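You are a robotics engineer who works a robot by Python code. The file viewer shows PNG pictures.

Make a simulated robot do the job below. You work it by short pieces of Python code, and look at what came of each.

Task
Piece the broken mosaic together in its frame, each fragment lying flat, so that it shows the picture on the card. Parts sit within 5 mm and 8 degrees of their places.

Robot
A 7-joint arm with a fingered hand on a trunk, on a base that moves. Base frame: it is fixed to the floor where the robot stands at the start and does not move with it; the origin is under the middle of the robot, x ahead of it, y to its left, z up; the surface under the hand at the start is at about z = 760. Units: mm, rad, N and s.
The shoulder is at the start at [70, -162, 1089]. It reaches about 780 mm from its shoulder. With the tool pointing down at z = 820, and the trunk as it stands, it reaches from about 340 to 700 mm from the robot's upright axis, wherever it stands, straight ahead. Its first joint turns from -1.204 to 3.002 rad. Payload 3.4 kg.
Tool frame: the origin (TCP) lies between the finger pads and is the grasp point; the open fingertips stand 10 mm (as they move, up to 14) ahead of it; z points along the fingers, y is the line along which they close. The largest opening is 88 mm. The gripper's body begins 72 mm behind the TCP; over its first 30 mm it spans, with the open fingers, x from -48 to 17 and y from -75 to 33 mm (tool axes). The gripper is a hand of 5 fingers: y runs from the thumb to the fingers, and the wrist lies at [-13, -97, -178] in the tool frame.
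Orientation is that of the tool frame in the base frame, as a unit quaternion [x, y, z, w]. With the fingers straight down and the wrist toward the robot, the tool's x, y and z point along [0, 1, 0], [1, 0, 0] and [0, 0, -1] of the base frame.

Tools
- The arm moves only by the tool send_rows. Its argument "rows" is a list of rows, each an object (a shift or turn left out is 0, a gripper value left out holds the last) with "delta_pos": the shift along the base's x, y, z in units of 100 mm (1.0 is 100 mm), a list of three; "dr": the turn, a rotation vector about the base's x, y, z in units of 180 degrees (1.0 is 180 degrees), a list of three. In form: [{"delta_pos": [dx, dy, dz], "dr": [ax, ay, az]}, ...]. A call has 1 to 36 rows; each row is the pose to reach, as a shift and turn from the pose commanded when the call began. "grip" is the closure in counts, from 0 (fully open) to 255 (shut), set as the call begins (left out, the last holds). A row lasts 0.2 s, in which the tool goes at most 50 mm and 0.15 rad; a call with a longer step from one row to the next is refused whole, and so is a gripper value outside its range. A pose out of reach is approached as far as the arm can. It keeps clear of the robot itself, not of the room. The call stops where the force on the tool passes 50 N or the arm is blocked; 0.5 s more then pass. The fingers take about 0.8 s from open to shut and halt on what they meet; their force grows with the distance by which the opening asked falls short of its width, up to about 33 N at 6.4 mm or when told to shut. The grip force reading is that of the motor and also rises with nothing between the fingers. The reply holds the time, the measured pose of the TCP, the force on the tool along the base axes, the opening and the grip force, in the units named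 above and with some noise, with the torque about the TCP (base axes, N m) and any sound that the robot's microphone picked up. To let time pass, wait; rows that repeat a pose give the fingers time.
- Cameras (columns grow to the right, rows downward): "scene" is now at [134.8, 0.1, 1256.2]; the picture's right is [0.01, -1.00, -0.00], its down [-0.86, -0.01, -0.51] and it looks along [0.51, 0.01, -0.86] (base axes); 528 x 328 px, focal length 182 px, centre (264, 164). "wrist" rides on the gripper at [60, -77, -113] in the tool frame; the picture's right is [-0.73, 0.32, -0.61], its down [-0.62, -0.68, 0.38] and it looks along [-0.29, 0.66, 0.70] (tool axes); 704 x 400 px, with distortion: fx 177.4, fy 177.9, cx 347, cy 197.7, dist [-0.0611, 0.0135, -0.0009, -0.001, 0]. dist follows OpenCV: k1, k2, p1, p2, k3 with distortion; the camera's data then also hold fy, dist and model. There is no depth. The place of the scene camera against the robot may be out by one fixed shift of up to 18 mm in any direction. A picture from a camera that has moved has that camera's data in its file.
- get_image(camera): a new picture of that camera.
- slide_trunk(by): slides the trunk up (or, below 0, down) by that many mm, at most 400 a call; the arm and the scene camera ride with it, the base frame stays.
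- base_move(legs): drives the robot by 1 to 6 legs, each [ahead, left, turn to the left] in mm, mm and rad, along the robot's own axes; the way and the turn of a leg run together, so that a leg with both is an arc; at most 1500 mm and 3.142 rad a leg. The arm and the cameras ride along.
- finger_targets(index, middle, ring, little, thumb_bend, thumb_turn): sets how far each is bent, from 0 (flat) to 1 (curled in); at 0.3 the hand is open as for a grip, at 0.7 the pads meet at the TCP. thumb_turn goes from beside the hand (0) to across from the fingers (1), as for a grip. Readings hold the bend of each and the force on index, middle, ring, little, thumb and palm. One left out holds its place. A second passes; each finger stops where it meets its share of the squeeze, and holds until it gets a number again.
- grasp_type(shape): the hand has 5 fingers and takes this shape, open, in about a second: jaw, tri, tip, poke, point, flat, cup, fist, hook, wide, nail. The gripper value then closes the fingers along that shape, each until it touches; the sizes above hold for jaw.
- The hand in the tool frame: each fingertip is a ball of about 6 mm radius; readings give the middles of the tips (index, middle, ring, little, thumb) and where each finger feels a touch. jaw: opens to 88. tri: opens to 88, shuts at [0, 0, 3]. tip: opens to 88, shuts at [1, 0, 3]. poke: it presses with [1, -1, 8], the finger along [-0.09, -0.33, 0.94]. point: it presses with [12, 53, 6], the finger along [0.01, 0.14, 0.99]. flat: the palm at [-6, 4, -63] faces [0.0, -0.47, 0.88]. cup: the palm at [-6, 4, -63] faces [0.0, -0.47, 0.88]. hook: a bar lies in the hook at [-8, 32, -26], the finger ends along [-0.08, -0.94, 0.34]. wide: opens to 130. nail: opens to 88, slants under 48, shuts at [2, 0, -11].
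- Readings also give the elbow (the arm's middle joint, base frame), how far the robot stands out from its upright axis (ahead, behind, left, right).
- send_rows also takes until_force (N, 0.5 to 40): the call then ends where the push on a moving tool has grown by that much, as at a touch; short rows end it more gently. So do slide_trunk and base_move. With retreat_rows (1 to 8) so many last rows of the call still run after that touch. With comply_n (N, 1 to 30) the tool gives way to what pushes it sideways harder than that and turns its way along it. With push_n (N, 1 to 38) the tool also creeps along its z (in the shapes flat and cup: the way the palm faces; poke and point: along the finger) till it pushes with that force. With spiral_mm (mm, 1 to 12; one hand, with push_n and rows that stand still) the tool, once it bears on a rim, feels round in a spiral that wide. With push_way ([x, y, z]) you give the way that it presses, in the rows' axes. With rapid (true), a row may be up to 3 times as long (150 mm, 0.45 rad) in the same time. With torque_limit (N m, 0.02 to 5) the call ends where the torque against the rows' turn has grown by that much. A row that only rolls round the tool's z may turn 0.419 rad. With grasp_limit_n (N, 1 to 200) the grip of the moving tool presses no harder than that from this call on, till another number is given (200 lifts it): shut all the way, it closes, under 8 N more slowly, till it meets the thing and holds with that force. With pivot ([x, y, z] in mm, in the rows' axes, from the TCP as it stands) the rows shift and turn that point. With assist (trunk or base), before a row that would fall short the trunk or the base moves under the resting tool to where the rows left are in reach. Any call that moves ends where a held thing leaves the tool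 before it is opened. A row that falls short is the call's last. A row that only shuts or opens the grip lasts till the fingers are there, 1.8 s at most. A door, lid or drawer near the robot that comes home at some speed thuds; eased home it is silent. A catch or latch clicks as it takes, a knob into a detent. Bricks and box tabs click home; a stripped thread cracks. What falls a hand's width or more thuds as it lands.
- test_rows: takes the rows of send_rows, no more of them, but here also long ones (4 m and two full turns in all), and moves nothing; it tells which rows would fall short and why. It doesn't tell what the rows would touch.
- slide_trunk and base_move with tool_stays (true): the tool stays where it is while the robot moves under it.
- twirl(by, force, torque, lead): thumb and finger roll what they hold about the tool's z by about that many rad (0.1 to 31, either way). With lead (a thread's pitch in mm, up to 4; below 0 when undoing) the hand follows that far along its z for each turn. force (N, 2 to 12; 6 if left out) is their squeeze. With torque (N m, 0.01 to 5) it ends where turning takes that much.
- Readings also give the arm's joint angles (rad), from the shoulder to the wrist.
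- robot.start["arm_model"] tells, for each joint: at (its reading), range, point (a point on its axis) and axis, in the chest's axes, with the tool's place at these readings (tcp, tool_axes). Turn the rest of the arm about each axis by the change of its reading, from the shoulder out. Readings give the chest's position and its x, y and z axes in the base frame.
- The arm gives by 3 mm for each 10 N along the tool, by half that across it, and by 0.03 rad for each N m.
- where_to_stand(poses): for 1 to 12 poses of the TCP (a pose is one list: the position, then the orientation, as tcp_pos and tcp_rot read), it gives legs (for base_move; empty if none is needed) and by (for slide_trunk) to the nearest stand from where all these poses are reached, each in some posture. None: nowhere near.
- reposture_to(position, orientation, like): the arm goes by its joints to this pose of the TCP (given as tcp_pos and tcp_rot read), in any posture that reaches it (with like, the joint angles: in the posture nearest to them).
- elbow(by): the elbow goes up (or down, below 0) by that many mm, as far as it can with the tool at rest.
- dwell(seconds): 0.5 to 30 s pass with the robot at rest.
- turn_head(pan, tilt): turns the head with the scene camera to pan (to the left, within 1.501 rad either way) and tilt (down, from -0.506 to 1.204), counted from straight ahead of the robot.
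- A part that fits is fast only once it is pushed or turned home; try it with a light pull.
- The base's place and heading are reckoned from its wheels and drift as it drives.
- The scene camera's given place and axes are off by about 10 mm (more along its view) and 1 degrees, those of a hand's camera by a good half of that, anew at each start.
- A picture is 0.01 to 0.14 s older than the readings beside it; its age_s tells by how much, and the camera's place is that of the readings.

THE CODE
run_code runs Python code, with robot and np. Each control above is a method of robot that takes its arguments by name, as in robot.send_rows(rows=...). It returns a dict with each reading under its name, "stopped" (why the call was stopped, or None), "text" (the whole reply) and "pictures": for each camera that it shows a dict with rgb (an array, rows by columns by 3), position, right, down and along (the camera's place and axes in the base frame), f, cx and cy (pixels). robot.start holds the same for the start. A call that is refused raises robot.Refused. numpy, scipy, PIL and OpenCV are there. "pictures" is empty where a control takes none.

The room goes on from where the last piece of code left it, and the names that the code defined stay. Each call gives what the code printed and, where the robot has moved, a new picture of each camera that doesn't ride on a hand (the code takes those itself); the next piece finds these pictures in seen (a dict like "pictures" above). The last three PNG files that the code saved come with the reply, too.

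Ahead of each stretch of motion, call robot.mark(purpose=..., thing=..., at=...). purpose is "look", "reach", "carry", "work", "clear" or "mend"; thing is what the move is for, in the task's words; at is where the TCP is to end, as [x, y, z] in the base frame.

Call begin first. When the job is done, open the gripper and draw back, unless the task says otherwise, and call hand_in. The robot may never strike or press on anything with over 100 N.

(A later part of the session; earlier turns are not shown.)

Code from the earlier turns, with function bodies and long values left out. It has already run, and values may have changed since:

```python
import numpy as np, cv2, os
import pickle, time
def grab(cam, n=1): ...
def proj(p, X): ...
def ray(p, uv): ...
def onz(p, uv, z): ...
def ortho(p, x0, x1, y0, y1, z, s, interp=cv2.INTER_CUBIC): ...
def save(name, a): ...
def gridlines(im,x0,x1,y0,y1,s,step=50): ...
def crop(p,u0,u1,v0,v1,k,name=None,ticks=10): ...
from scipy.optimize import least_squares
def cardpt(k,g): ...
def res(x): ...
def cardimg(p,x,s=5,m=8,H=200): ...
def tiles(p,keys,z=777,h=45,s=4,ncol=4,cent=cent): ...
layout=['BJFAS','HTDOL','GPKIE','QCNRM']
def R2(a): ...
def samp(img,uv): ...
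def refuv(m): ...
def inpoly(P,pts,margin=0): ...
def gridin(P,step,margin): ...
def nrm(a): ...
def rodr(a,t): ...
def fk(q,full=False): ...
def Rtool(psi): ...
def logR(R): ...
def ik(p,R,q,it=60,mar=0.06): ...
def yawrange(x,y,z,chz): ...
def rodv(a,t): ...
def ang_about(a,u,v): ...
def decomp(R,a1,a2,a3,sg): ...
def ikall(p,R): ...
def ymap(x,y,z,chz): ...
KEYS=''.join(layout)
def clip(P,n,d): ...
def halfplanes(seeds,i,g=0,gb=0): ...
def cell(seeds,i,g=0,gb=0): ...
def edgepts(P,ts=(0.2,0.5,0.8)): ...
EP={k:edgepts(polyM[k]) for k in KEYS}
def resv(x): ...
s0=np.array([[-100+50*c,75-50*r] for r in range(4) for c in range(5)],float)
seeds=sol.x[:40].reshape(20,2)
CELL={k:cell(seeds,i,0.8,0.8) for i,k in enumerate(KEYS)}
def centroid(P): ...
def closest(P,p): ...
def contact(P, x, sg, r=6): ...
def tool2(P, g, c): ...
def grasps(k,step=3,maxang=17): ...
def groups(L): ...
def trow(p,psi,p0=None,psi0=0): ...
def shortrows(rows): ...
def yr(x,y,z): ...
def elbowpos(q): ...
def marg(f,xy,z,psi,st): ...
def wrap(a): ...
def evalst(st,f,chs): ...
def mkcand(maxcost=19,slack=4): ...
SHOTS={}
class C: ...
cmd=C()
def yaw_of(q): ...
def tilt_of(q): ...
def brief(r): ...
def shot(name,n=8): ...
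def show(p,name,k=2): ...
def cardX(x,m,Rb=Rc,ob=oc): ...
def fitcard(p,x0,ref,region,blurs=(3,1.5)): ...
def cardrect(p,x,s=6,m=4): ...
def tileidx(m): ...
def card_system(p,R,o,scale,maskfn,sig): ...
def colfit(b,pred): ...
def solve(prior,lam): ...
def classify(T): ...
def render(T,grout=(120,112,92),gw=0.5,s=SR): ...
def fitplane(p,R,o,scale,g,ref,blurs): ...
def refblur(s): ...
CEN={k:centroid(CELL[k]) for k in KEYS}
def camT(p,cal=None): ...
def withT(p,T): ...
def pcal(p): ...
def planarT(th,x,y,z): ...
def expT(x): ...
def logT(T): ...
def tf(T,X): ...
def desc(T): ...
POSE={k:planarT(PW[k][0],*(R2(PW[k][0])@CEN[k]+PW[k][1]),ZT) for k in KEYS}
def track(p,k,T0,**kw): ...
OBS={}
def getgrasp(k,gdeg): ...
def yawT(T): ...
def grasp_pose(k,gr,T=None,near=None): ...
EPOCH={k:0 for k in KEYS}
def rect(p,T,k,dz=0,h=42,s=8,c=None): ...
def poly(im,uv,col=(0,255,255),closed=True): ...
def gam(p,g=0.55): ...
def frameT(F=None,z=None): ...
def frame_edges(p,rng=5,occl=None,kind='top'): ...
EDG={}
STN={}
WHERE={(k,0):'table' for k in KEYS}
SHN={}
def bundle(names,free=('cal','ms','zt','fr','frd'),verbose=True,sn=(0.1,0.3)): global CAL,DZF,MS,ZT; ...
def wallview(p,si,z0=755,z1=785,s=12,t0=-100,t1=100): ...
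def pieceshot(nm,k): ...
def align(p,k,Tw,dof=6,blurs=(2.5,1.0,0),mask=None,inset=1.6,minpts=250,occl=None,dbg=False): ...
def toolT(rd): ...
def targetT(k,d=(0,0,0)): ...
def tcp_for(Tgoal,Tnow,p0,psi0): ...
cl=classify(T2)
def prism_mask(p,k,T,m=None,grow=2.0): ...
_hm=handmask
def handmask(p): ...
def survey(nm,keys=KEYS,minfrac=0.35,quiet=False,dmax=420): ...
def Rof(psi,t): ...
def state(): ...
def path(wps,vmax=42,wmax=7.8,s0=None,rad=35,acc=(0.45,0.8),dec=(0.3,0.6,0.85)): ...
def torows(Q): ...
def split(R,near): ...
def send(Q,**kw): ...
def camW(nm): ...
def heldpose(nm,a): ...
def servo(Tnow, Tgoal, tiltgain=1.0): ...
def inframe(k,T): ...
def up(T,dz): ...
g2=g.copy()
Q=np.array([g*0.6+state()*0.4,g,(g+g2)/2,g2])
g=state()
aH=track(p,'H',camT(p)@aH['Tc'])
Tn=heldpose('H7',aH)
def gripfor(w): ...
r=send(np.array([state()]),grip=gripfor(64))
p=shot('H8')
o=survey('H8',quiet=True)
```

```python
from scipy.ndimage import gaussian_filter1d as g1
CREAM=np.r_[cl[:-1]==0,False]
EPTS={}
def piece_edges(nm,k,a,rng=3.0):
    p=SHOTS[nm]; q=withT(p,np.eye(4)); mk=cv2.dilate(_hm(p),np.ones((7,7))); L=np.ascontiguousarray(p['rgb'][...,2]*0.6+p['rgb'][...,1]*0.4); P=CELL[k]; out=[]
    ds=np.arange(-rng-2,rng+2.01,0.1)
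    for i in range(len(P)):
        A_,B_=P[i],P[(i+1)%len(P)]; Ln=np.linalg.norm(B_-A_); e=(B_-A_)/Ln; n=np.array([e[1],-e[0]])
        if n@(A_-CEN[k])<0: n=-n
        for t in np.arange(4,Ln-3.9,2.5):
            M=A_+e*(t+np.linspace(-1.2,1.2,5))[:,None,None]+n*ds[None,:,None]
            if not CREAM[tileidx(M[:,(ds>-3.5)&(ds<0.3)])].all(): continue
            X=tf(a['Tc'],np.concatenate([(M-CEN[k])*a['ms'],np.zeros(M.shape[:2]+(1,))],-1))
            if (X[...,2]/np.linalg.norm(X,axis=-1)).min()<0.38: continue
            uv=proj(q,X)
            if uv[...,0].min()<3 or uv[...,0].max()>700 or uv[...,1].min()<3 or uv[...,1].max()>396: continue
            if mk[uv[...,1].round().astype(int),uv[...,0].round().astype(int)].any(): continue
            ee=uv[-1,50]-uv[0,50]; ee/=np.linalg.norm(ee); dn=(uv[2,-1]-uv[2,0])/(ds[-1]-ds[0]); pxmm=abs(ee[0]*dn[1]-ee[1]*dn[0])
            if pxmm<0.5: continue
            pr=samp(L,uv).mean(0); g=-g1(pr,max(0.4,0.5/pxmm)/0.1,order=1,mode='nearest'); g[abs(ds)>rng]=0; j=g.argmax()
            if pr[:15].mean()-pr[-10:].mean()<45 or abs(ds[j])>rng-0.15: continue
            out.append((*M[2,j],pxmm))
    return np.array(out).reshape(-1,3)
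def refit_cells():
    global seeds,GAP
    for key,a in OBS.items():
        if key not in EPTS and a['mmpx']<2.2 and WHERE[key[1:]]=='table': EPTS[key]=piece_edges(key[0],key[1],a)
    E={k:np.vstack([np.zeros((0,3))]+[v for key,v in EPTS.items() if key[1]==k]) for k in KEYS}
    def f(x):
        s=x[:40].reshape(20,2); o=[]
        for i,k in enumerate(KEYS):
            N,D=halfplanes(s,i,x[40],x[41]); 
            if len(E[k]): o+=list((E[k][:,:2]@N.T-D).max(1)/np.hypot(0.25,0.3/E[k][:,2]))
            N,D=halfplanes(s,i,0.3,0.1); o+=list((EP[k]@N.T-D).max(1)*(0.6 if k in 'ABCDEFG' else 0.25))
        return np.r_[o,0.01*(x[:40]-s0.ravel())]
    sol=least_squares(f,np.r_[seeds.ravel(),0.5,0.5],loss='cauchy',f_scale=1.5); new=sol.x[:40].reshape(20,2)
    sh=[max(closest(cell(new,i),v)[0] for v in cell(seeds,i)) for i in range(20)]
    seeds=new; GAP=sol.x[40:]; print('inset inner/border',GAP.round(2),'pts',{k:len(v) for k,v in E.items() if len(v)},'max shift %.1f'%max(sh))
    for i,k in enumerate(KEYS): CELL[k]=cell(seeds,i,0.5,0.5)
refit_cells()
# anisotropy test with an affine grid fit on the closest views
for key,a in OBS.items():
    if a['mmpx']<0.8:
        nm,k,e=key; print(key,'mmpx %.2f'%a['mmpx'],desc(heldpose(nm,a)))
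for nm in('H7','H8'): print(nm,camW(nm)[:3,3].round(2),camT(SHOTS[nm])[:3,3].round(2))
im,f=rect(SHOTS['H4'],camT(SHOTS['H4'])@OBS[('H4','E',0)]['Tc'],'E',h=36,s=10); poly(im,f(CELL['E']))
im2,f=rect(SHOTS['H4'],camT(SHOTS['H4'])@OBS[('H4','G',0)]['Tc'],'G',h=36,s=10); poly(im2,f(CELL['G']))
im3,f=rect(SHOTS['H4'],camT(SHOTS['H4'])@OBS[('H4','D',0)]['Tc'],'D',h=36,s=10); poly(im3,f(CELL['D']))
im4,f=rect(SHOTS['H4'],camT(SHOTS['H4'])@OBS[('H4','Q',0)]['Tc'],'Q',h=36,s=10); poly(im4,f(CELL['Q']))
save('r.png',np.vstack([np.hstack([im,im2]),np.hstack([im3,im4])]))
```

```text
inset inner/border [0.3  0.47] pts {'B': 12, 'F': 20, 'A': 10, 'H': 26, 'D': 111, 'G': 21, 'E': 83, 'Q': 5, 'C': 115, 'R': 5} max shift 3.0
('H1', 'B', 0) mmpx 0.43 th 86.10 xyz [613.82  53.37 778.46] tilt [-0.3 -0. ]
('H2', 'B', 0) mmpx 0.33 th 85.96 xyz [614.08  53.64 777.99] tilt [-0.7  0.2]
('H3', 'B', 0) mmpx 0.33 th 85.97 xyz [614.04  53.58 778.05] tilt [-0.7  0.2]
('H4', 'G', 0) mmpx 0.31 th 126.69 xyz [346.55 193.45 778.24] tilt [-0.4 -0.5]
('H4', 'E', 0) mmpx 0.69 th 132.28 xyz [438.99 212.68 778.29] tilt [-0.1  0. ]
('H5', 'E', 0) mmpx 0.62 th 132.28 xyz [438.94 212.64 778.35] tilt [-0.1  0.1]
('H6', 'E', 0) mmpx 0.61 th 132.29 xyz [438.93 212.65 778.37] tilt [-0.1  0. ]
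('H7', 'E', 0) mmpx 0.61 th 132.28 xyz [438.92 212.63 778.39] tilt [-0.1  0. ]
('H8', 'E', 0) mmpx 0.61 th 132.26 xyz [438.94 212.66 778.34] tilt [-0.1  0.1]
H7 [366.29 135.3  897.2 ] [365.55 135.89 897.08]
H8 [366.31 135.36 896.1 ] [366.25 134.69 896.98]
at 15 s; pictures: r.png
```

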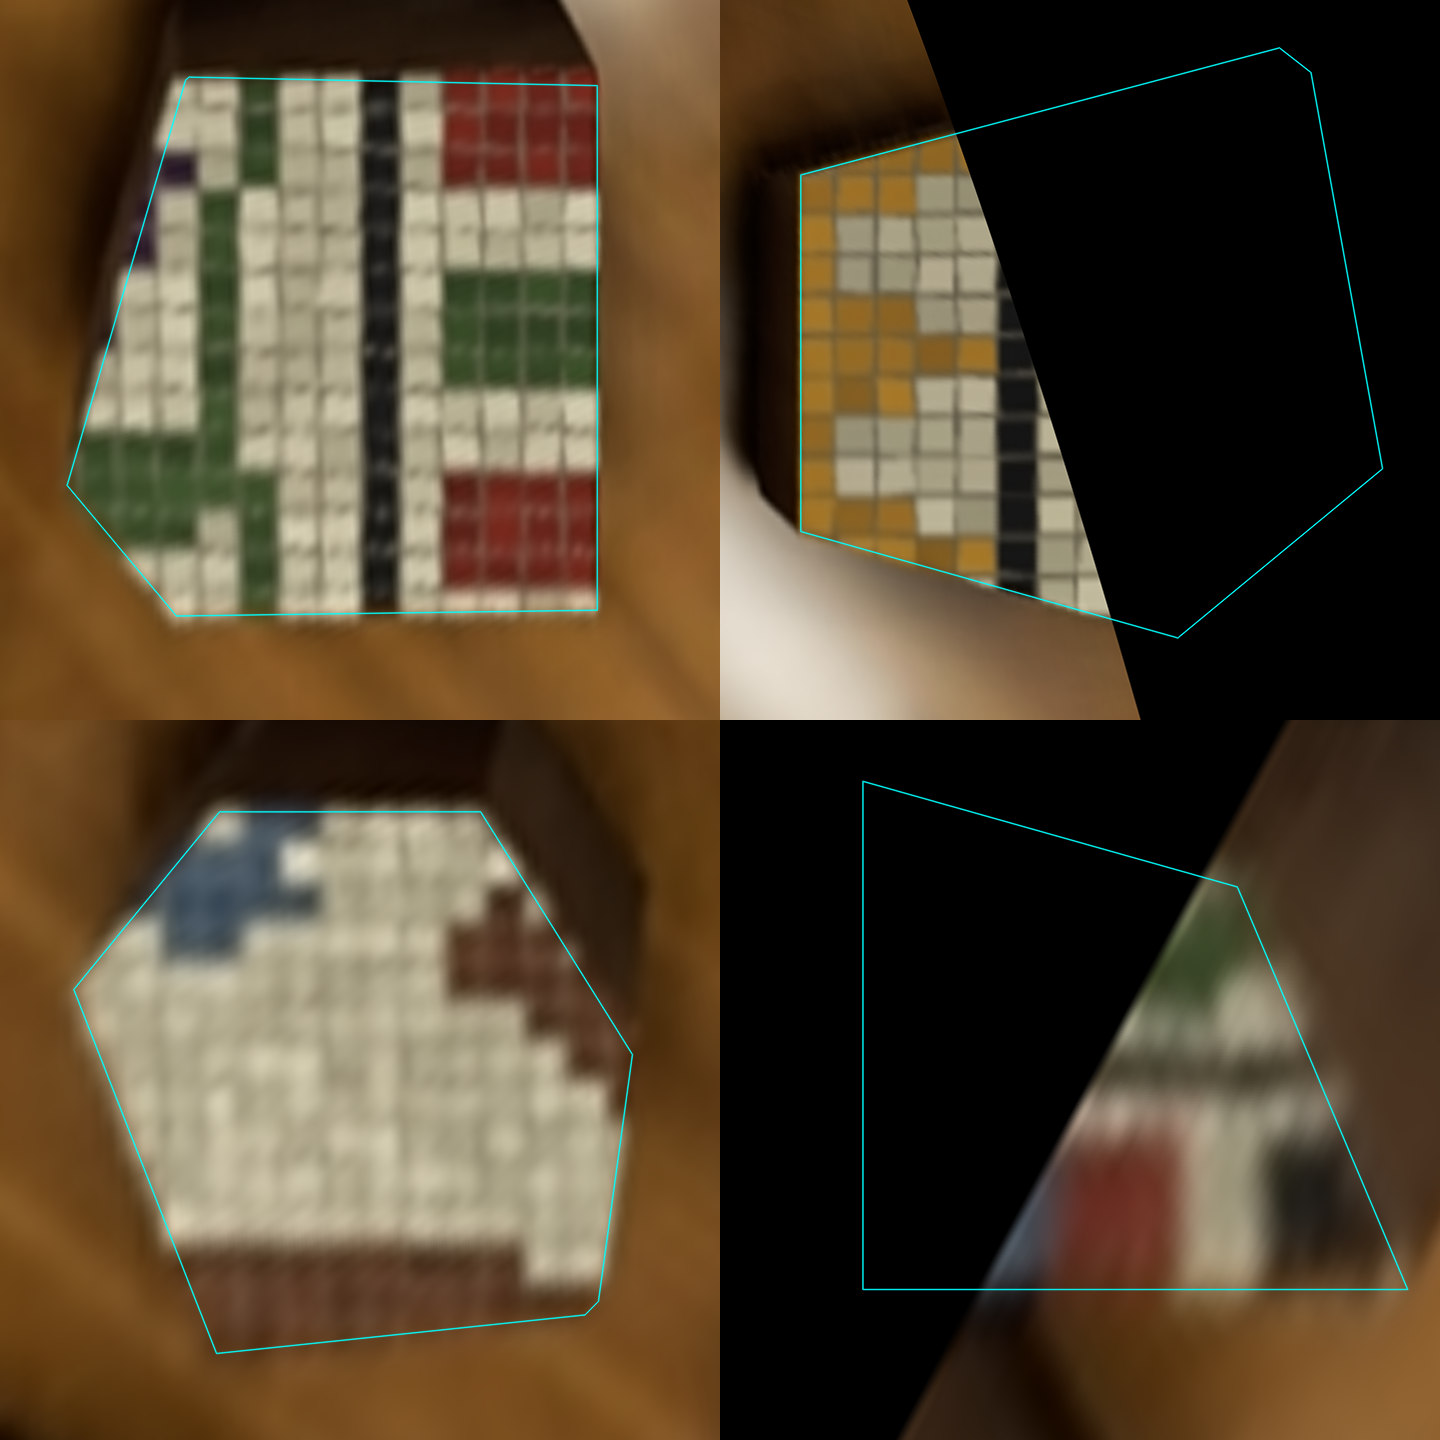

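```python
GR={k:grasps(k) for k in KEYS}
def tips_m(gr,extra=0):
    ey=np.array([np.cos(gr['g']),np.sin(gr['g'])]); ex=np.array([-ey[1],ey[0]]); h=gr['w']/2+6+extra
    return [gr['m']-ey*h,gr['m']+ey*h+7*ex,gr['m']+ey*h-7*ex]
def pdist(P,pt): return 0 if inpoly(P,pt[None])[0] else closest(P,pt)[0]
def blockers(k,gr): return frozenset(j for j in KEYS if j!=k and min(pdist(CELL[j],t) for t in tips_m(gr)+tips_m(gr,6))<8.5)
def mk_opts():
    O={}
    for k in KEYS:
        L=[a for G in groups(GR[k]) for a in G if a['cost']<=min(b['cost'] for b in G)+3 and a['cost']<17]
        for a in L: a['bl']=blockers(k,a)
        O[k]=L
    return O
OPT=mk_opts()
for k in KEYS:
    print(k,' | '.join('g%d c%.0f %s'%(np.degrees(b['g'])+.5,b['cost'],''.join(sorted(b['bl']))) for b in [min(G,key=lambda a:a['cost']) for G in groups(OPT[k])]))
STS=[(bx,by,th,ch) for bx in (-150,-100,-50,0,40) for by in (-200,-150,-100,-50,0,80,160,240) for th in (-10,0,20,40) for ch in (1000,1089,1170)
     if 259+0.155*by-bx>=200 and min(np.hypot(bx-363,by-314),np.hypot(bx-274,by+332))>300]
print(len(STS))
def rel(xy,st): return (np.asarray(xy)-st[:2])@R2(np.radians(st[2]))
def phi(f,xy,psi,st):
    d=rel(xy,st); a=psi-st[2]-np.degrees(np.arctan2(d[:,1]+162,d[:,0]-70))
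    return (a+305)%360-305 if f==0 else (a+110)%360-110
ALL=[(k,a) for k in KEYS if k!='H' for a in OPT[k]]
pk=np.array([grasp_pose(k,a,near=0)[0] for k,a in ALL]); a1=np.array([grasp_pose(k,a,near=0)[1] for k,a in ALL])
pl=np.array([grasp_pose(k,a,targetT(k),0)[0] for k,a in ALL]); a2=np.array([grasp_pose(k,a,targetT(k),0)[1] for k,a in ALL])
M1=np.zeros((2,len(STS),len(ALL))); M2=M1.copy(); MP=M1.copy()
t=time.time()
for si,s in enumerate(STS):
    st=np.array(s,float)
    for f in(0,1):
        M1[f,si]=np.minimum(marg(f,pk,777-s[3],a1,st),marg(f,pk,820-s[3],a1,st)); M2[f,si]=np.minimum(marg(f,pl,789-s[3],a2,st),marg(f,pl,830-s[3],a2,st))
        f1,f2=phi(f,pk,a1,st),phi(f,pl,a2,st)
        if f==0: M1[f,si][(f1>45)|(f1<-270)]=-1; M2[f,si][(f2>45)|(f2<-270)]=-1
        d=wrap(a2-a1); d=d+360*np.round(((f2-f1)-d)/360)
        mp=np.min([marg(f,pk*(1-u)+pl*u,840-s[3],a1+d*u,st) for u in(.17,.33,.5,.67,.83)],0); mp[abs(d)>205]=-1
        MP[f,si]=mp
MF=np.minimum(np.minimum(M1,M2),MP+0.05); print(time.time()-t)
KI={k:[i for i,(kk,a) in enumerate(ALL) if kk==k] for k in KEYS if k!='H'}
for f in(0,1):
    L=sorted([(sum(MF[f,si,ii].max()>0.12 for ii in KI.values()),si) for si in range(len(STS))],reverse=True)[:6]
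    for n,si in L: print(f,STS[si],n,''.join(k for k,ii in KI.items() if MF[f,si,ii].max()>0.12))
    si=STS.index((0,0,0,1089)); print('here',f,[(k,int(np.degrees(ALL[i][1]['g'])+.5),round(float(MF[f,si,i]),2)) for k,ii in KI.items() for i in ii if MF[f,si,i]>0.1])
```

```text
B g0 c9 J | g96 c6 H | g174 c6 J | g276 c6 H | g354 c6 J
J g33 c6 BFH | g90 c6 FT | g270 c1 T
F g90 c0 D | g270 c3 DJ
A g99 c16 FO | g282 c12 O
S g3 c6 A | g87 c4 L | g183 c6 A | g267 c4 L | g357 c12 A
H g0 c6 T | g102 c3 BG | g177 c3 T | g282 c3 BG | g357 c3 T
T g9 c15 DH | g87 c2 JP | g186 c17 DGH | g267 c2 JP
D g27 c11 AOT | g93 c4 FJK | g207 c6 AT | g273 c3 FK
O g0 c8 DL | g180 c11 ADL | g357 c6 DL
L g3 c3 O | g87 c4 ES | g183 c3 O | g267 c4 ES | g357 c6 O
G g6 c6 P | g90 c16 HQ | g117 c16 CHQ | g186 c6 P
P g6 c4 GK | g81 c8 CT | g186 c4 GK | g261 c8 CT | g357 c13 GK
K g3 c1 IP | g93 c3 DN | g183 c1 IP | g273 c3 DN | g357 c7 IP
I g0 c16 EK | g90 c13 OR | g174 c10 EK | g270 c13 OR | g354 c10 EK
E g0 c16 I | g90 c1 LM | g171 c9 I | g270 c1 LM | g351 c9 I
Q g12 c12 C | g84 c10 G | g192 c12 C | g261 c9 G
C g81 c9 P | g264 c16 PQ | g324 c15 GN
N g90 c1 K | g174 c15 CR | g270 c1 K | g354 c15 CR
R g3 c4 EMN | g96 c6 I | g183 c4 MN | g276 c6 I | g357 c10 MN
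M g0 c0 R | g90 c1 E | g180 c0 R | g270 c1 E | g357 c3 R
456
3.9729208946228027
0 (40, 80, 20, 1170) 5 FSTPC
0 (40, 160, -10, 1089) 4 FGCR
0 (40, 80, 20, 1089) 4 STPC
0 (40, 0, 20, 1170) 4 STCR
0 (40, -50, 40, 1170) 4 SPCR
0 (0, 0, 20, 1170) 4 FSTC
here 0 [('N', 351, 0.13), ('N', 354, 0.12)]
1 (40, 80, 20, 1170) 9 BFSTDECRM
1 (40, -100, 40, 1170) 9 BDOIEQCRM
1 (40, 0, 20, 1170) 8 BSTDECRM
1 (40, -50, 20, 1089) 8 JDKIECRM
1 (40, -100, 20, 1089) 8 JDKIECRM
1 (0, 80, 20, 1170) 8 FSTDECRM
here 1 [('L', 87, 0.1), ('P', 78, 0.16), ('P', 81, 0.16), ('E', 267, 0.19), ('E', 270, 0.18), ('E', 273, 0.16), ('R', 180, 0.11), ('R', 183, 0.14), ('R', 186, 0.17), ('M', 180, 0.11), ('M', 183, 0.13), ('M', 267, 0.25), ('M', 270, 0.23), ('M', 273, 0.2)]
at 15 s; pictures: none, as the robot has not moved
```

```python
import heapq, itertools
DD=np.zeros_like(M1)
for si,s in enumerate(STS):
    st=np.array(s,float)
    for f in(0,1):
        f1,f2=phi(f,pk,a1,st),phi(f,pl,a2,st); d=wrap(a2-a1); DD[f,si]=d+360*np.round(((f2-f1)-d)/360)
ME=np.minimum(M1,M2); ME[abs(DD)>235]=-1
for f in(0,1):
    L=sorted([(sum(ME[f,si,ii].max()>0.13 for ii in KI.values()),si) for si in range(len(STS))],reverse=True)[:6]
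    for n,si in L: print(f,STS[si],n,''.join(k for k,ii in KI.items() if ME[f,si,ii].max()>0.13))
for k,ii in KI.items():
    s=''
    for G in groups([ALL[i][1] for i in ii]):
        jj=[i for i in ii if any(ALL[i][1] is a for a in G)]
        s+=' g%d[%s] %d/%d |'%(np.degrees(G[len(G)//2]['g']),''.join(sorted(G[len(G)//2]['bl'])),(ME[0][:,jj].max(1)>0.13).sum(),(ME[1][:,jj].max(1)>0.13).sum())
    print(k,s)
```

```text
0 (40, 0, 20, 1170) 10 BSTDPECNRM
0 (40, -50, 20, 1000) 10 JDPKIEQCNR
0 (40, -50, 20, 1089) 9 JDPKECNRM
0 (40, -100, 20, 1089) 9 JDKIECNRM
0 (0, -50, 20, 1089) 9 FTDEQCNRM
0 (40, 80, 20, 1170) 8 BFSTDPCM
1 (40, 0, 20, 1170) 9 BSTDEQCRM
1 (40, 160, 0, 1089) 8 FSTDQCRM
1 (40, 160, 0, 1000) 8 FSTDQCRM
1 (40, 80, 20, 1170) 8 BFSTDECM
1 (40, -50, 40, 1170) 8 BSDEQCRM
1 (40, -100, 20, 1089) 8 JDKIECRM
B  g0[J] 4/0 | g96[H] 0/0 | g174[J] 4/4 | g276[H] 20/17 | g357[J] 5/0 |
J  g36[BFH] 0/0 | g93[FT] 3/3 | g270[T] 0/0 |
F  g90[D] 154/169 | g273[D] 15/9 |
A  g99[FO] 0/8 | g282[O] 0/0 |
S  g3[A] 21/6 | g87[L] 69/56 | g183[A] 0/103 | g267[L] 17/17 | g357[A] 17/4 |
T  g9[DH] 0/0 | g90[JP] 55/39 | g186[DGH] 0/125 | g270[JP] 28/31 |
D  g29[AOT] 3/1 | g93[FJK] 0/0 | g207[AT] 90/95 | g273[FK] 70/67 |
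O  g0[DL] 1/0 | g180[ADL] 0/0 | g357[DL] 1/0 |
L  g3[O] 7/1 | g87[ES] 18/24 | g183[O] 0/0 | g267[ES] 0/0 | g357[O] 5/0 |
G  g6[P] 9/2 | g90[HQ] 0/1 | g119[CHQ] 0/0 | g186[P] 0/19 |
P  g9[GK] 5/0 | g81[CT] 0/35 | g189[GK] 0/0 | g261[CT] 36/0 | g357[GK] 5/0 |
K  g6[IP] 0/0 | g93[DN] 0/0 | g186[IP] 0/0 | g273[DN] 7/6 | g357[IP] 0/0 |
I  g0[EK] 0/0 | g90[OR] 0/0 | g174[EK] 1/1 | g270[OR] 11/16 | g354[EK] 0/0 |
E  g0[I] 29/16 | g90[LM] 0/0 | g174[I] 23/22 | g270[LM] 127/118 | g354[I] 36/23 |
Q  g12[C] 2/6 | g84[G] 53/42 | g192[C] 17/27 | g261[G] 89/84 |
C  g81[P] 0/0 | g264[PQ] 120/113 | g324[GN] 51/43 |
N  g90[K] 0/0 | g174[CR] 0/0 | g270[K] 9/0 | g354[CR] 26/0 |
R  g3[EMN] 3/0 | g96[I] 112/128 | g183[MN] 12/228 | g276[I] 49/38 | g357[MN] 5/0 |
M  g3[R] 0/0 | g90[E] 0/0 | g183[R] 11/19 | g270[E] 100/109 | g357[R] 0/0 |
at 15 s; pictures: none, as the robot has not moved
```

```python
BASES=[(bx,by,th) for bx in (-150,-100,-50,0,45) for by in (-200,-150,-100,-50,0,80,160,240) for th in (-10,0,20,40)
     if 259+0.155*by-bx>=195 and min(np.hypot(bx-363,by-314),np.hypot(bx-274,by+332))>300]
CHS=[1000,1089,1170]; NB=len(BASES)
def build_costs(keys):
    out={}
    for k in keys:
        L=OPT[k]; pk=np.array([grasp_pose(k,a,near=0)[0] for a in L]); a1=np.array([grasp_pose(k,a,near=0)[1] for a in L])
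        pl=np.array([grasp_pose(k,a,targetT(k),0)[0] for a in L]); a2=np.array([grasp_pose(k,a,targetT(k),0)[1] for a in L])
        m=np.zeros((2,len(L),2,NB,3)); ph=m.copy()
        for bi,b_ in enumerate(BASES):
            st=np.array(b_,float)
            for f in(0,1):
                for j,(xy,aa,z) in enumerate(((pk,a1,777),(pl,a2,789))):
                    fp=phi(f,xy,aa,st)
                    for ci,ch in enumerate(CHS):
                        v=np.minimum(marg(f,xy,z-ch,aa,st),marg(f,xy,z+40-ch,aa,st))
                        if f==0: v[(fp>45)|(fp<-215)]=-1
                        else: v[fp>200]=-1
                        m[j,:,f,bi,ci]=v
        c=np.where(m>0.1,np.clip(0.25-m,0,1)*2,1e3).astype(np.float32)
        out[k]=dict(L=L,m=m,c=c,q=np.array([0.04*a['cost'] for a in L],np.float32))
    return out
t=time.time(); CO=build_costs([k for k in KEYS if k!='H']); print(time.time()-t)
CB,CT,CF,CD=1.0,0.3,1.0,1.5
def trans(V,fam):
    V=np.minimum(V,V.min(-1,keepdims=True)+CT); V=np.minimum(V,V.min(-2,keepdims=True)+CB)
    if fam: V=np.minimum(V,V.min(-3,keepdims=True)+CF)
    return V
POS={k:(r,c) for r,row in enumerate(layout) for c,k in enumerate(row)}
def sandwich(k,placed):
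    r,c=POS[k]; pres=lambda r,c:not(0<=r<4 and 0<=c<5) or layout[r][c] in placed
    return (pres(r-1,c) and pres(r+1,c))+(pres(r,c-1) and pres(r,c+1))
def stepV(V,k,placed):
    C_=CO[k]; pen=C_['q']+np.array([CD if a['bl']&placed else 0 for a in C_['L']],np.float32)+0.2*sandwich(k,placed)
    return (trans(trans(V,True)[None]+C_['c'][0],False)+C_['c'][1]+pen[:,None,None,None]).min(0)
def search(V0,placed0,keys,beam=400):
    B={frozenset(placed0):(V0,'')}
    hk={k:float(stepV(np.zeros_like(V0),k,frozenset()).min()) for k in keys}
    for d in range(len(keys)):
        N={}
        for pl_,(V,od) in B.items():
            for k in keys:
                if k in pl_: continue
                W=stepV(V,k,pl_); key=pl_|{k}
                if key not in N or W.min()<N[key][0].min(): N[key]=(W,od+k)
        def h(key):
            return sum(hk[k]+(CD if all(a['bl']&key for a in CO[k]['L']) else 0)+0.2*sandwich(k,key) for k in keys if k not in key)
        B=dict(sorted(N.items(),key=lambda kv:kv[1][0].min()+h(kv[0]))[:beam])
    return list(B.values())[0]
V0=np.full((2,NB,3),1e3,np.float32); V0[0,BASES.index((0,0,0)),1]=0
t=time.time(); V,order=search(V0,'H',[k for k in KEYS if k!='H'],1500); print(order,V.min(),time.time()-t)
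BA_=np.array(BASES,float); DB=np.linalg.norm(BA_[:,None,:2]-BA_[None,:,:2],axis=-1)/600+abs(BA_[:,None,2]-BA_[None,:,2])/120; DB=DB+CB*(DB>0)
TM=(DB[:,None,:,None]+CT*(1-np.eye(3))[None,:,None,:]).reshape(NB*3,NB*3).astype(np.float32)
def decode(V0,placed0,order):
    V=V0.reshape(2,-1); placed=frozenset(placed0); tr=[]
    for k in order:
        C_=CO[k]; pen=C_['q']+np.array([CD if a['bl']&placed else 0 for a in C_['L']])
        X=V[:,:,None]+TM; b1=X.argmin(1); U=X.min(1); sw=U[::-1]+CF<U; U=np.where(sw,U[::-1]+CF,U)
        X=(U[None]+C_['c'][0].reshape(len(pen),2,-1))[...,None]+TM; b2=X.argmin(2); W=X.min(2)+C_['c'][1].reshape(len(pen),2,-1)+pen[:,None,None]
        tr.append((k,b1,sw,b2,W.argmin(0),placed)); V=W.min(0); placed=placed|{k}
    f,s=np.unravel_index(V.argmin(),V.shape); plan=[]
    for k,b1,sw,b2,gi,pl_ in tr[::-1]:
        g=gi[f,s]; s1=b2[g,f,s]; a=CO[k]['L'][g]; m=CO[k]['m']
        plan.append(dict(k=k,gr=a,f=int(f),s1=BASES[s1//3]+(CHS[s1%3],),s2=BASES[s//3]+(CHS[s%3],),m=(m[0,g,f,s1//3,s1%3],m[1,g,f,s//3,s%3]),drop=''.join(sorted(a['bl']&pl_)),sw=sandwich(k,pl_)))
        if sw[f,s1]: f=1-f
        s=b1[f,s1]
    for e in plan[::-1]:
        k=e['k']; print(k,'fam',e['f'],'g%d c%.0f'%(np.degrees(e['gr']['g'])+.5,e['gr']['cost']),'yaw %d>%d'%(grasp_pose(k,e['gr'],near=0)[1],grasp_pose(k,e['gr'],targetT(k),0)[1]),e['s1'],'' if e['s1']==e['s2'] else '-> %s'%(e['s2'],),'m %.2f %.2f'%e['m'],'sw',e['sw'],'DROP '+e['drop'] if e['drop'] else '')
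    return plan[::-1]
PLAN=decode(V0,'H',order)
```

```text
51.19157886505127
MLFQSGDABJRIENPKCOT 23.164822 177.65226912498474
M fam 1 g270 c1 yaw 24>171 (0, 0, 0, 1089)  m 0.23 0.25 sw 0 
L fam 1 g87 c4 yaw 26>-11 (0, 0, 0, 1089) -> (-100, 80, 20, 1089) m 0.27 0.33 sw 0 
F fam 1 g90 c0 yaw 22>-8 (-100, 80, 20, 1089)  m 0.35 0.32 sw 0 
Q fam 1 g261 c9 yaw -60>162 (-100, 80, 20, 1089)  m 0.35 0.20 sw 0 
S fam 1 g183 c6 yaw 20>84 (-100, 80, 20, 1089)  m 0.29 0.34 sw 1 
G fam 1 g186 c6 yaw -47>87 (-100, 80, 20, 1089)  m 0.10 0.62 sw 1 
D fam 1 g207 c6 yaw -32>108 (-100, 80, 20, 1089)  m 0.21 0.34 sw 0 
A fam 1 g96 c17 yaw 112>-2 (45, 240, 40, 1089)  m 0.27 0.26 sw 1 
B fam 1 g177 c6 yaw -96>78 (45, 240, 40, 1089) -> (45, -100, 20, 1089) m 0.20 0.65 sw 1 
J fam 1 g96 c8 yaw -62>-2 (45, -100, 20, 1089)  m 0.16 0.17 sw 1 
R fam 1 g276 c6 yaw 154>177 (45, -100, 20, 1089)  m 0.28 0.33 sw 0 
I fam 1 g174 c10 yaw -50>75 (45, -100, 20, 1089) -> (45, -100, 20, 1170) m 0.19 0.12 sw 0 
E fam 1 g270 c1 yaw 42>171 (45, -100, 20, 1170)  m 0.37 0.38 sw 2 DROP LM
N fam 1 g270 c1 yaw -92>171 (45, -100, 20, 1170) -> (45, -100, 20, 1000) m 0.13 0.35 sw 0 
P fam 1 g81 c8 yaw 71>-17 (45, -100, 20, 1000)  m 0.45 0.15 sw 0 
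K fam 1 g273 c3 yaw -21>174 (45, -100, 20, 1000)  m 0.37 0.25 sw 2 DROP DN
C fam 1 g324 c15 yaw 54>-134 (45, -100, 20, 1000) -> (45, -100, 20, 1089) m 0.32 0.17 sw 2 DROP GN
O fam 1 g357 c6 yaw -3>-101 (45, -100, 20, 1089) -> (-150, 80, 40, 1089) m 0.25 0.14 sw 2 DROP DL
T fam 1 g87 c2 yaw -123>-11 (-150, 80, 40, 1089)  m 0.38 0.32 sw 2 DROP JP
at 15 s; pictures: none, as the robot has not moved
```

```python
for k in CO: CO[k]['q']=np.array([0.06*a['cost']+0.15*max(0,a['an']-10) for a in CO[k]['L']],np.float32)
CD=2.5
for k in CO: m=CO[k]['m']; CO[k]['c']=np.where(m>0.12,np.clip(0.25-m,0,1)*3,1e3).astype(np.float32)
t=time.time(); V,order=search(V0,'H',[k for k in KEYS if k!='H'],2000); print(order,V.min(),time.time()-t)
PLAN=decode(V0,'H',order)
for k in 'ACI': print(k,[(int(np.degrees(a['g'])+.5),round(a['an']),a['o'],round(a['cost'])) for a in OPT[k]])
```

```text
LFDSCQBANRIGKJPTMEO 32.719875 195.25961136817932
L fam 1 g87 c4 yaw 26>-11 (0, 0, 0, 1089) -> (0, 160, 0, 1089) m 0.27 0.23 sw 0 
F fam 1 g90 c0 yaw 22>-8 (0, 160, 0, 1089)  m 0.25 0.33 sw 0 
D fam 1 g207 c6 yaw -32>108 (0, 160, 0, 1089)  m 0.22 0.37 sw 0 
S fam 1 g183 c6 yaw 20>84 (0, 160, 0, 1089)  m 0.35 0.35 sw 1 
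C fam 1 g261 c17 yaw -8>162 (0, 160, 0, 1089)  m 0.30 0.24 sw 0 
Q fam 1 g264 c10 yaw -57>165 (0, 160, 0, 1089)  m 0.24 0.28 sw 1 
B fam 1 g177 c6 yaw -96>78 (-50, 240, 40, 1000)  m 0.14 0.40 sw 1 
A fam 1 g282 c12 yaw -61>-176 (-50, 240, 40, 1170) -> (45, -100, 40, 1170) m 0.18 0.22 sw 1 
N fam 1 g270 c1 yaw -92>171 (45, -100, 40, 1170)  m 0.22 0.38 sw 0 
R fam 1 g276 c6 yaw 154>177 (45, -100, 40, 1170)  m 0.38 0.27 sw 0 
I fam 1 g174 c10 yaw -50>75 (45, -100, 40, 1170) -> (-50, 80, 20, 1170) m 0.26 0.52 sw 0 
G fam 1 g186 c6 yaw -47>87 (-50, 80, 20, 1000)  m 0.12 0.40 sw 1 
K fam 1 g273 c3 yaw -21>174 (45, -50, 20, 1000)  m 0.28 0.25 sw 1 DROP DN
J fam 1 g96 c8 yaw -62>-2 (45, -50, 20, 1000)  m 0.14 0.17 sw 1 
P fam 1 g261 c8 yaw -108>162 (45, -50, 20, 1000)  m 0.15 0.31 sw 1 DROP C
T fam 1 g267 c2 yaw 56>168 (45, -50, 20, 1170)  m 0.24 0.35 sw 2 DROP JP
M fam 1 g270 c1 yaw 24>171 (45, -50, 20, 1170)  m 0.54 0.27 sw 1 
E fam 1 g270 c1 yaw 42>171 (45, -50, 20, 1170)  m 0.42 0.34 sw 2 DROP LM
O fam 1 g357 c6 yaw -3>-101 (45, -50, 20, 1170) -> (-100, 240, 40, 1170) m 0.44 0.24 sw 2 DROP DL
A [(96, 17, np.float64(0.0), 17), (99, 14, np.float64(0.0), 16), (102, 12, np.float64(-1.0), 16), (279, 14, np.float64(0.0), 14), (282, 12, np.float64(0.0), 12), (285, 15, np.float64(0.0), 15)]
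C [(81, 9, np.float64(0.0), 9), (261, 9, np.float64(3.0), 17), (264, 11, np.float64(1.0), 16), (267, 14, np.float64(0.0), 17), (324, 15, np.float64(0.0), 15)]
I [(0, 16, np.float64(0.0), 16), (87, 14, np.float64(0.0), 14), (90, 13, np.float64(0.0), 13), (93, 16, np.float64(0.0), 16), (171, 13, np.float64(0.0), 13), (174, 10, np.float64(0.0), 10), (177, 13, np.float64(0.0), 13), (267, 14, np.float64(0.0), 14), (270, 13, np.float64(0.0), 13), (351, 13, np.float64(0.0), 13), (354, 10, np.float64(0.0), 10), (357, 13, np.float64(0.0), 13)]
at 15 s; pictures: none, as the robot has not moved
```

```python
import random, math
def evalorder(V0,placed0,order,cache=None,start=0):
    Vs=[V0] if cache is None else cache[:start+1]; V=Vs[-1]; pl_=frozenset(placed0)|frozenset(order[:start])
    for k in order[start:]:
        V=stepV(V,k,pl_); pl_=pl_|{k}; Vs.append(V)
    return float(V.min()),Vs
def anneal(V0,placed0,order,secs=100,T0=0.7,seed=0):
    rnd=random.Random(seed); cur=list(order); c,Vs=evalorder(V0,placed0,cur); best=(c,''.join(cur)); t0=time.time()
    while time.time()-t0<secs:
        T=T0*(1-(time.time()-t0)/secs)+0.03; n=cur[:]; i=rnd.randrange(len(n)); u=rnd.random()
        if u<0.55: k=n.pop(i); n.insert(rnd.randrange(len(n)+1),k)
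        elif u<0.75: j=rnd.randrange(len(n)); n[i],n[j]=n[j],n[i]
        else: l=rnd.randint(2,5); seg=n[i:i+l]; del n[i:i+l]; j=rnd.randrange(len(n)+1); n[j:j]=seg
        if n==cur: continue
        s=next(i for i in range(len(n)) if n[i]!=cur[i]); c2,V2=evalorder(V0,placed0,n,Vs,s)
        if c2<c or rnd.random()<math.exp((c-c2)/T):
            cur,c,Vs=n,c2,V2
            if c<best[0]: best=(c,''.join(cur))
    return best
CD=1.6
res_=[anneal(V0,'H',order,90,seed=s) for s in range(3)]; print(res_)
order=min(res_)[1]; PLAN=decode(V0,'H',order)
```

```text
[(27.9294490814209, 'ROCQILGFSDABJMTNEKP'), (28.219877243041992, 'LFDSCQBANRIGKJPTMEO'), (28.219877243041992, 'LFDSCQBANRIGKJPTMEO')]
R fam 1 g183 c4 yaw 61>84 (0, 0, 0, 1089) -> (0, 0, 0, 1170) m 0.53 0.30 sw 0 
O fam 1 g357 c6 yaw -3>-101 (0, 0, 0, 1170) -> (-100, 240, 40, 1170) m 0.62 0.24 sw 0 
C fam 1 g261 c17 yaw -8>162 (-100, 240, 40, 1170) -> (45, 160, 20, 1170) m 0.41 0.30 sw 0 
Q fam 1 g261 c9 yaw -60>162 (45, 160, 20, 1170)  m 0.30 0.34 sw 1 
I fam 1 g174 c10 yaw -50>75 (45, 160, 20, 1000)  m 0.25 0.20 sw 1 
L fam 1 g87 c4 yaw 26>-11 (45, 160, 20, 1000) -> (-50, 160, 0, 1000) m 0.42 0.28 sw 1 
G fam 1 g186 c6 yaw -47>87 (-50, 160, 0, 1000)  m 0.17 0.54 sw 1 
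F fam 1 g90 c0 yaw 22>-8 (-50, 160, 0, 1000)  m 0.38 0.36 sw 0 
S fam 1 g183 c6 yaw 20>84 (-50, 160, 0, 1000) -> (-50, 160, 0, 1089) m 0.39 0.27 sw 1 
D fam 1 g207 c6 yaw -32>108 (-50, 160, 0, 1089)  m 0.25 0.28 sw 0 
A fam 1 g102 c16 yaw 118>3 (45, 240, 40, 1089)  m 0.22 0.26 sw 2 DROP FO
B fam 1 g177 c6 yaw -96>78 (45, 240, 40, 1089) -> (45, -50, 20, 1089) m 0.20 0.55 sw 1 
J fam 1 g96 c8 yaw -62>-2 (45, -50, 20, 1089)  m 0.20 0.13 sw 1 
M fam 1 g270 c1 yaw 24>171 (45, -50, 20, 1089) -> (45, -50, 20, 1170) m 0.64 0.27 sw 1 
T fam 1 g267 c2 yaw 56>168 (45, -50, 20, 1170)  m 0.24 0.35 sw 1 DROP J
N fam 1 g270 c1 yaw -92>171 (45, -50, 20, 1170)  m 0.13 0.43 sw 1 
E fam 1 g270 c1 yaw 42>171 (45, -50, 20, 1170)  m 0.42 0.34 sw 2 DROP LM
K fam 1 g273 c3 yaw -21>174 (45, -50, 20, 1000)  m 0.28 0.25 sw 1 DROP DN
P fam 1 g261 c8 yaw -108>162 (45, -50, 20, 1000)  m 0.15 0.31 sw 2 DROP CT
at 15 s; pictures: none, as the robot has not moved
```

```python
import os; print(os.cpu_count())
starts=['MLFQSGDCABJRIENPKOT','MLCFQSGEDABJRINKPOT','RMLFCQSGDABJNIEKPTO','LFDSCQGBAJNRMIEKPTO','OLSFDCQGEABJRMNIKPT']
res_=[]
for i,s in enumerate(starts):
    res_.append(anneal(V0,'H',s,80,T0=0.5,seed=i)); print(evalorder(V0,'H',s)[0],res_[-1])
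order=min(res_)[1]; PLAN=decode(V0,'H',order)
```

```text
2
30.532777786254883 (27.702007293701172, 'QOFGDPCIRLMSABJNETK')
29.183218002319336 (27.635297775268555, 'OBCQGLFSDNRIAMTEJPK')
30.300344467163086 (27.967370986938477, 'OBRCQGLFDSIAMENTJPK')
29.440889358520508 (27.98427963256836, 'CFQRDSGILBANMTEJKPO')
30.78493881225586 (28.04109764099121, 'ESLACQMOFGBJRDNTPKI')
O fam 0 g357 c6 yaw -3>-101 (0, 0, 0, 1089) -> (45, 240, 40, 1089) m 0.51 0.21 sw 0 
B fam 1 g177 c6 yaw -96>78 (45, 240, 40, 1089) -> (-50, 80, 20, 1089) m 0.20 0.65 sw 1 
C fam 1 g261 c17 yaw -8>162 (-50, 80, 20, 1089)  m 0.32 0.24 sw 0 
Q fam 1 g261 c9 yaw -60>162 (-50, 80, 20, 1089)  m 0.29 0.29 sw 1 
G fam 1 g186 c6 yaw -47>87 (-50, 80, 20, 1000)  m 0.12 0.40 sw 1 
L fam 1 g84 c5 yaw 23>-14 (-50, 80, 20, 1000) -> (-50, 80, 20, 1170) m 0.19 0.27 sw 1 
F fam 1 g90 c0 yaw 22>-8 (-50, 80, 20, 1170)  m 0.28 0.31 sw 0 
S fam 1 g183 c6 yaw 20>84 (-50, 80, 20, 1170)  m 0.33 0.49 sw 1 
D fam 1 g207 c6 yaw -32>108 (-50, 80, 20, 1170)  m 0.21 0.51 sw 0 
N fam 1 g270 c1 yaw -92>171 (45, -100, 40, 1170)  m 0.22 0.38 sw 0 
R fam 1 g276 c6 yaw 154>177 (45, -100, 40, 1170)  m 0.38 0.27 sw 0 
I fam 1 g174 c10 yaw -50>75 (45, -100, 40, 1170) -> (45, 160, 40, 1170) m 0.26 0.27 sw 1 
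A fam 1 g102 c16 yaw 118>3 (45, 160, 40, 1170)  m 0.32 0.26 sw 2 DROP FO
M fam 1 g270 c1 yaw 24>171 (45, -50, 20, 1170)  m 0.54 0.27 sw 1 
T fam 1 g267 c2 yaw 56>168 (45, -50, 20, 1170)  m 0.24 0.35 sw 1 
E fam 1 g270 c1 yaw 42>171 (45, -50, 20, 1170)  m 0.42 0.34 sw 2 DROP LM
J fam 1 g96 c8 yaw -62>-2 (45, -50, 20, 1000)  m 0.14 0.17 sw 2 DROP T
P fam 1 g261 c8 yaw -108>162 (45, -50, 20, 1000)  m 0.15 0.31 sw 1 DROP CT
K fam 1 g273 c3 yaw -21>174 (45, -50, 20, 1000)  m 0.28 0.25 sw 2 DROP DN
at 15 s; pictures: none, as the robot has not moved
```

```python
cmd.p=cmd.p+np.array([0,0,0.]); PLACED='H'
def subdiv(W,maxd=120,maxa=60):
    out=[]; prev=state()
    for w in W:
        w=np.r_[np.array(w,float),np.zeros(6-len(w))]; n=int(max(1,np.ceil(np.linalg.norm((w-prev)[:3])/maxd),np.ceil(abs(w[3]-prev[3])/maxa)))
        out+=[prev+(w-prev)*(i+1)/n for i in range(n)]; prev=w
    return out
def testW(W):
    Q=subdiv(W,400,70)
    try: s,t=shortrows(torows(Q))
    except robot.Refused as e: return False,str(e)
    if not s: return True,''
    return False,'%s %s'%([tuple(Q[i-1][:4].round().astype(int).tolist()) for i in s[:2]],t[t.find('('):][:90])
def seq(k,gr,sg1=0,sg2=0,zc=835):
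    xy,a=grasp_pose(k,gr); a+=360*sg1; xy2,a2=grasp_pose(k,gr,targetT(k),a); a2+=360*sg2
    return [(*cmd.p[:2],zc,cmd.psi),(*xy,zc,a),(*xy,776,a),(*xy,zc,a),(*xy2,zc,a2),(*xy2,788,a2),(*xy2,788,a2+3),(*xy2,788,a2-3)]
t=time.time()
for k in 'OLPNMFQRSTEDJ':
    for G in groups(OPT[k]):
        gr=min(G,key=lambda a:a['cost']); W=seq(k,gr)
        if not(-130<W[1][3]<110): continue
        print(k,'g%d'%(np.degrees(gr['g'])+.5),'%d>%d'%(W[1][3],W[4][3]),*testW(W))
print(time.time()-t)
```

```text
O g0 0>-98 True 
O g357 -3>-101 True 
L g3 -57>-95 True 
L g87 26>-11 False [(660, -200, 835, 27), (660, -200, 776, 27)] (row 2: joint 7 at its end (1 is at the shoulder); short by 23.0 mm and 0.035 rad; another
L g357 -63>-101 True 
P g6 -3>-92 True 
P g81 71>-17 False [(530, -365, 835, 71), (530, -365, 776, 71)] (row 3: joint 3, 7 at its end (1 is at the shoulder); short by 180.0 mm and 0.489 rad; ano
P g261 -108>-197 False [(460, -170, 835, -153), (389, 25, 835, -198)] (row 6: joint 3, 6 at its end (1 is at the shoulder); short by 203.0 mm and 0.768 rad; ano
P g357 -12>-101 True 
N g90 87>-8 False [(555, -147, 835, 44), (662, -371, 835, 87)] (row 2: joint 7 at its end (1 is at the shoulder); short by 8.0 mm and 0.035 rad; another 
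N g270 -92>-188 False [(662, -371, 835, -93), (662, -371, 776, -93)] (row 3: the arm is stretched; short by 27.0 mm and 0.087 rad; another posture of the arm r
N g354 -8>-104 True 
M g180 -65>81 False [(312, -115, 835, 81), (312, -115, 788, 81)] (row 8: joint 3, 7 at its end (1 is at the shoulder); short by 27.0 mm and 0.192 rad; anot
M g270 24>171 False [(648, -278, 835, 25), (648, -278, 776, 25)] (row 3: joint 7 at its end (1 is at the shoulder); short by 47.0 mm and 0.035 rad; another
F g90 22>-8 False [(361, 290, 776, 23), (361, 290, 835, 23)] (row 3: the arm would meet the robot's body; short by 6.0 mm and 0.0 rad; another posture 
Q g12 50>-86 False [(401, -237, 835, 51), (401, -237, 776, 51)] (row 2: joint 7 at its end (1 is at the shoulder); short by 28.0 mm and 0.07 rad; no clear
Q g192 -129>-266 False [(401, -237, 835, -129), (401, -237, 835, -129)] (row 3: joint 3, 6 at its end (1 is at the shoulder); short by 6.0 mm and 0.035 rad; anoth
Q g261 -60>-197 False [(345, 87, 835, -198), (345, 87, 788, -198)] (row 6: joint 3, 5 at its end (1 is at the shoulder); short by 18.0 mm and 0.611 rad; anot
R g3 -118>-95 False [(420, -343, 835, -119), (420, -343, 776, -119)] (row 3: joint 3, 6 at its end (1 is at the shoulder); short by 85.0 mm and 0.419 rad; anot
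R g96 -25>-2 False [(324, -67, 835, -3), (324, -67, 788, -3)] (row 6: joint 4 at its end (1 is at the shoulder); short by 181.0 mm and 0.244 rad; the la
R g183 61>84 False [(420, -343, 835, 61), (420, -343, 776, 61)] (row 3: joint 3, 7 at its end (1 is at the shoulder); short by 124.0 mm and 0.314 rad; ano
R g357 -124>-101 False [(421, -343, 835, -125), (421, -343, 776, -125)] (row 3: joint 3, 6 at its end (1 is at the shoulder); short by 88.0 mm and 0.471 rad; anot
S g87 -75>-11 False [(284, -228, 835, -75), (284, -228, 776, -75)] (row 3: joint 4 at its end (1 is at the shoulder); short by 123.0 mm and 0.471 rad; anothe
S g183 20>84 False [(284, -228, 835, 21), (284, -228, 776, 21)] (row 2: joint 4 at its end (1 is at the shoulder); short by 194.0 mm and 0.175 rad; anothe
S g267 104>168 False [(284, -228, 835, 105), (284, -228, 776, 105)] (row 3: joint 3, 7 at its end (1 is at the shoulder); short by 118.0 mm and 0.628 rad; ano
T g87 -123>-11 False [(291, -309, 835, -124), (291, -309, 776, -124)] (row 3: joint 3, 6 at its end (1 is at the shoulder); short by 95.0 mm and 0.506 rad; anot
T g186 -24>87 False [(370, -116, 835, -12), (292, -308, 835, -25)] (row 2: joint 4 at its end (1 is at the shoulder); short by 27.0 mm and 0.035 rad; another
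T g267 56>168 False [(370, -117, 835, 29), (291, -309, 835, 56)] (row 2: joint 4 at its end (1 is at the shoulder); short by 11.0 mm and 0.017 rad; another
E g171 -56>72 False [(439, 212, 835, -57), (439, 212, 776, -57)] (row 2: joint 2, 6 at its end (1 is at the shoulder); short by 52.0 mm and 0.401 rad; anot
E g270 42>171 False [(399, 46, 835, 107), (359, -119, 835, 171)] (row 5: joint 3, 5 at its end (1 is at the shoulder); short by 10.0 mm and 0.052 rad; anot
D g207 -32>108 False [(438, -26, 835, 108), (438, -26, 788, 108)] (row 7: joint 7 at its end (1 is at the shoulder); short by 52.0 mm and 0.628 rad; another
D g273 33>174 False [(493, 103, 835, 80), (466, 39, 835, 127)] (row 5: joint 7 at its end (1 is at the shoulder); short by 17.0 mm and 0.192 rad; another
J g33 -125>-65 False [(747, -287, 835, -126), (747, -287, 776, -126)] (row 3: joint 3, 6 at its end (1 is at the shoulder); short by 152.0 mm and 0.733 rad; ano
J g90 -68>-8 False [(748, -292, 835, -69), (748, -292, 776, -69)] (row 3: the arm is stretched; short by 72.0 mm and 0.192 rad; another posture of the arm r
18.83794116973877
at 15 s; pictures: scene
```

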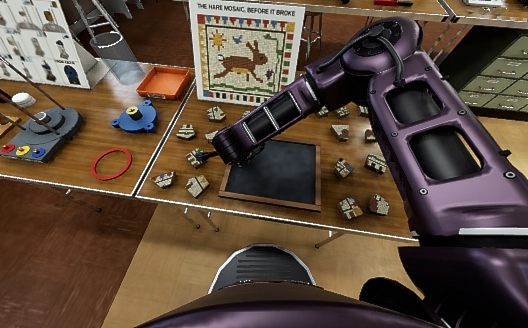

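```python
b0=BASES.index((0,0,0))
for k,gs in (('O',(0,357)),('L',(3,)),('P',(6,)),('N',(354,))):
    for i,a in enumerate(CO[k]['L']):
        if int(np.degrees(a['g'])+.5) in gs: CO[k]['c'][:,i,0,b0,1]=0.1; CO[k]['m'][:,i,0,b0,1]=0.13
CD=1.3
starts=['LONFQSGDCABJRMIEPKT','NOLCQGFSDBAJRMTIEKP','OLNPFSDGQCABJMRTEIK','LOSFDQCGBAJNRMEITKP']
res_=[]
for i,s in enumerate(starts):
    res_.append(anneal(V0,'H',s,70,T0=0.4,seed=i)); print(evalorder(V0,'H',s)[0],res_[-1])
for c,order in sorted(res_)[:2]: print(c); PLAN=decode(V0,'H',order)
```

```text
30.04482650756836 (25.36171531677246, 'OMLRNICQFDGSTBAEJPK')
27.74675178527832 (26.606935501098633, 'MLCQSANRIFGOBJETDPK')
30.938568115234375 (25.784339904785156, 'OLNRISCQFDGBAJPKTME')
29.345046997070312 (25.690994262695312, 'OMLCQSEFGDBAJRTNIKP')
25.36171531677246
O fam 0 g357 c6 yaw -3>-101 (0, 0, 0, 1089)  m 0.13 0.13 sw 0 
M fam 1 g270 c1 yaw 24>171 (0, 0, 0, 1089)  m 0.23 0.25 sw 0 
L fam 1 g87 c4 yaw 26>-11 (0, 0, 0, 1089) -> (0, 0, 0, 1170) m 0.27 0.14 sw 1 
R fam 1 g276 c6 yaw 154>177 (45, -100, 40, 1170)  m 0.38 0.27 sw 0 
N fam 1 g270 c1 yaw -92>171 (45, -100, 40, 1170)  m 0.22 0.38 sw 0 
I fam 1 g174 c10 yaw -50>75 (45, -100, 40, 1170) -> (-50, 80, 20, 1170) m 0.26 0.52 sw 1 
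C fam 1 g261 c17 yaw -8>162 (-50, 80, 20, 1170)  m 0.26 0.32 sw 0 
Q fam 1 g261 c9 yaw -60>162 (-50, 80, 20, 1170)  m 0.19 0.36 sw 1 
F fam 1 g90 c0 yaw 22>-8 (-50, 80, 20, 1170)  m 0.28 0.31 sw 0 
D fam 1 g207 c6 yaw -32>108 (-50, 80, 20, 1170) -> (-50, 80, 20, 1000) m 0.21 0.26 sw 0 
G fam 1 g186 c6 yaw -47>87 (-50, 80, 20, 1000)  m 0.12 0.40 sw 1 
S fam 1 g186 c6 yaw 23>87 (-50, 80, 20, 1089)  m 0.20 0.39 sw 1 
T fam 1 g267 c2 yaw 56>168 (-50, 80, 20, 1089) -> (45, 240, 40, 1089) m 0.39 0.28 sw 1 
B fam 1 g177 c6 yaw -96>78 (45, 240, 40, 1089)  m 0.20 0.45 sw 1 
A fam 1 g102 c16 yaw 118>3 (45, 240, 40, 1089)  m 0.22 0.26 sw 2 DROP FO
E fam 1 g270 c1 yaw 42>171 (45, -50, 20, 1089)  m 0.41 0.24 sw 2 DROP LM
J fam 1 g96 c8 yaw -62>-2 (45, -50, 20, 1089) -> (45, -50, 20, 1000) m 0.20 0.17 sw 2 DROP T
P fam 1 g261 c8 yaw -108>162 (45, -50, 20, 1000)  m 0.15 0.31 sw 1 DROP CT
K fam 1 g273 c3 yaw -21>174 (45, -50, 20, 1000)  m 0.28 0.25 sw 2 DROP DN
25.690994262695312
O fam 0 g357 c6 yaw -3>-101 (0, 0, 0, 1089)  m 0.13 0.13 sw 0 
M fam 1 g270 c1 yaw 24>171 (0, 0, 0, 1089)  m 0.23 0.25 sw 0 
L fam 1 g87 c4 yaw 26>-11 (0, 0, 0, 1089) -> (0, 160, 0, 1089) m 0.27 0.23 sw 1 
C fam 1 g261 c17 yaw -8>162 (0, 160, 0, 1089)  m 0.30 0.24 sw 0 
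Q fam 1 g264 c10 yaw -57>165 (0, 160, 0, 1089)  m 0.24 0.28 sw 1 
S fam 1 g183 c6 yaw 20>84 (0, 160, 0, 1089)  m 0.35 0.35 sw 1 
E fam 1 g351 c9 yaw 123>-107 (0, 160, 0, 1089) -> (-150, 240, 40, 1089) m 0.47 0.40 sw 1 
F fam 1 g90 c0 yaw 22>-8 (-150, 240, 40, 1089)  m 0.25 0.66 sw 0 
G fam 1 g6 c6 yaw 132>-92 (-150, 240, 40, 1089)  m 0.27 0.17 sw 1 
D fam 1 g207 c6 yaw -32>108 (-150, 240, 40, 1089) -> (45, 240, 40, 1089) m 0.25 0.30 sw 0 
B fam 1 g177 c6 yaw -96>78 (45, 240, 40, 1089)  m 0.20 0.45 sw 1 
A fam 1 g102 c16 yaw 118>3 (45, 240, 40, 1089)  m 0.22 0.26 sw 2 DROP FO
J fam 1 g96 c8 yaw -62>-2 (45, -50, 20, 1089)  m 0.20 0.13 sw 1 
R fam 1 g276 c6 yaw 154>177 (45, -50, 20, 1089) -> (45, -50, 20, 1170) m 0.25 0.34 sw 0 
T fam 1 g267 c2 yaw 56>168 (45, -50, 20, 1170)  m 0.24 0.35 sw 1 DROP J
N fam 1 g270 c1 yaw -92>171 (45, -50, 20, 1170) -> (45, -50, 20, 1000) m 0.13 0.30 sw 1 
I fam 1 g270 c13 yaw 45>171 (45, -50, 20, 1000)  m 0.24 0.22 sw 1 DROP OR
K fam 1 g273 c3 yaw -21>174 (45, -50, 20, 1000)  m 0.28 0.25 sw 1 DROP DN
P fam 1 g261 c8 yaw -108>162 (45, -50, 20, 1000)  m 0.15 0.31 sw 2 DROP CT
at 15 s; pictures: none, as the robot has not moved
```

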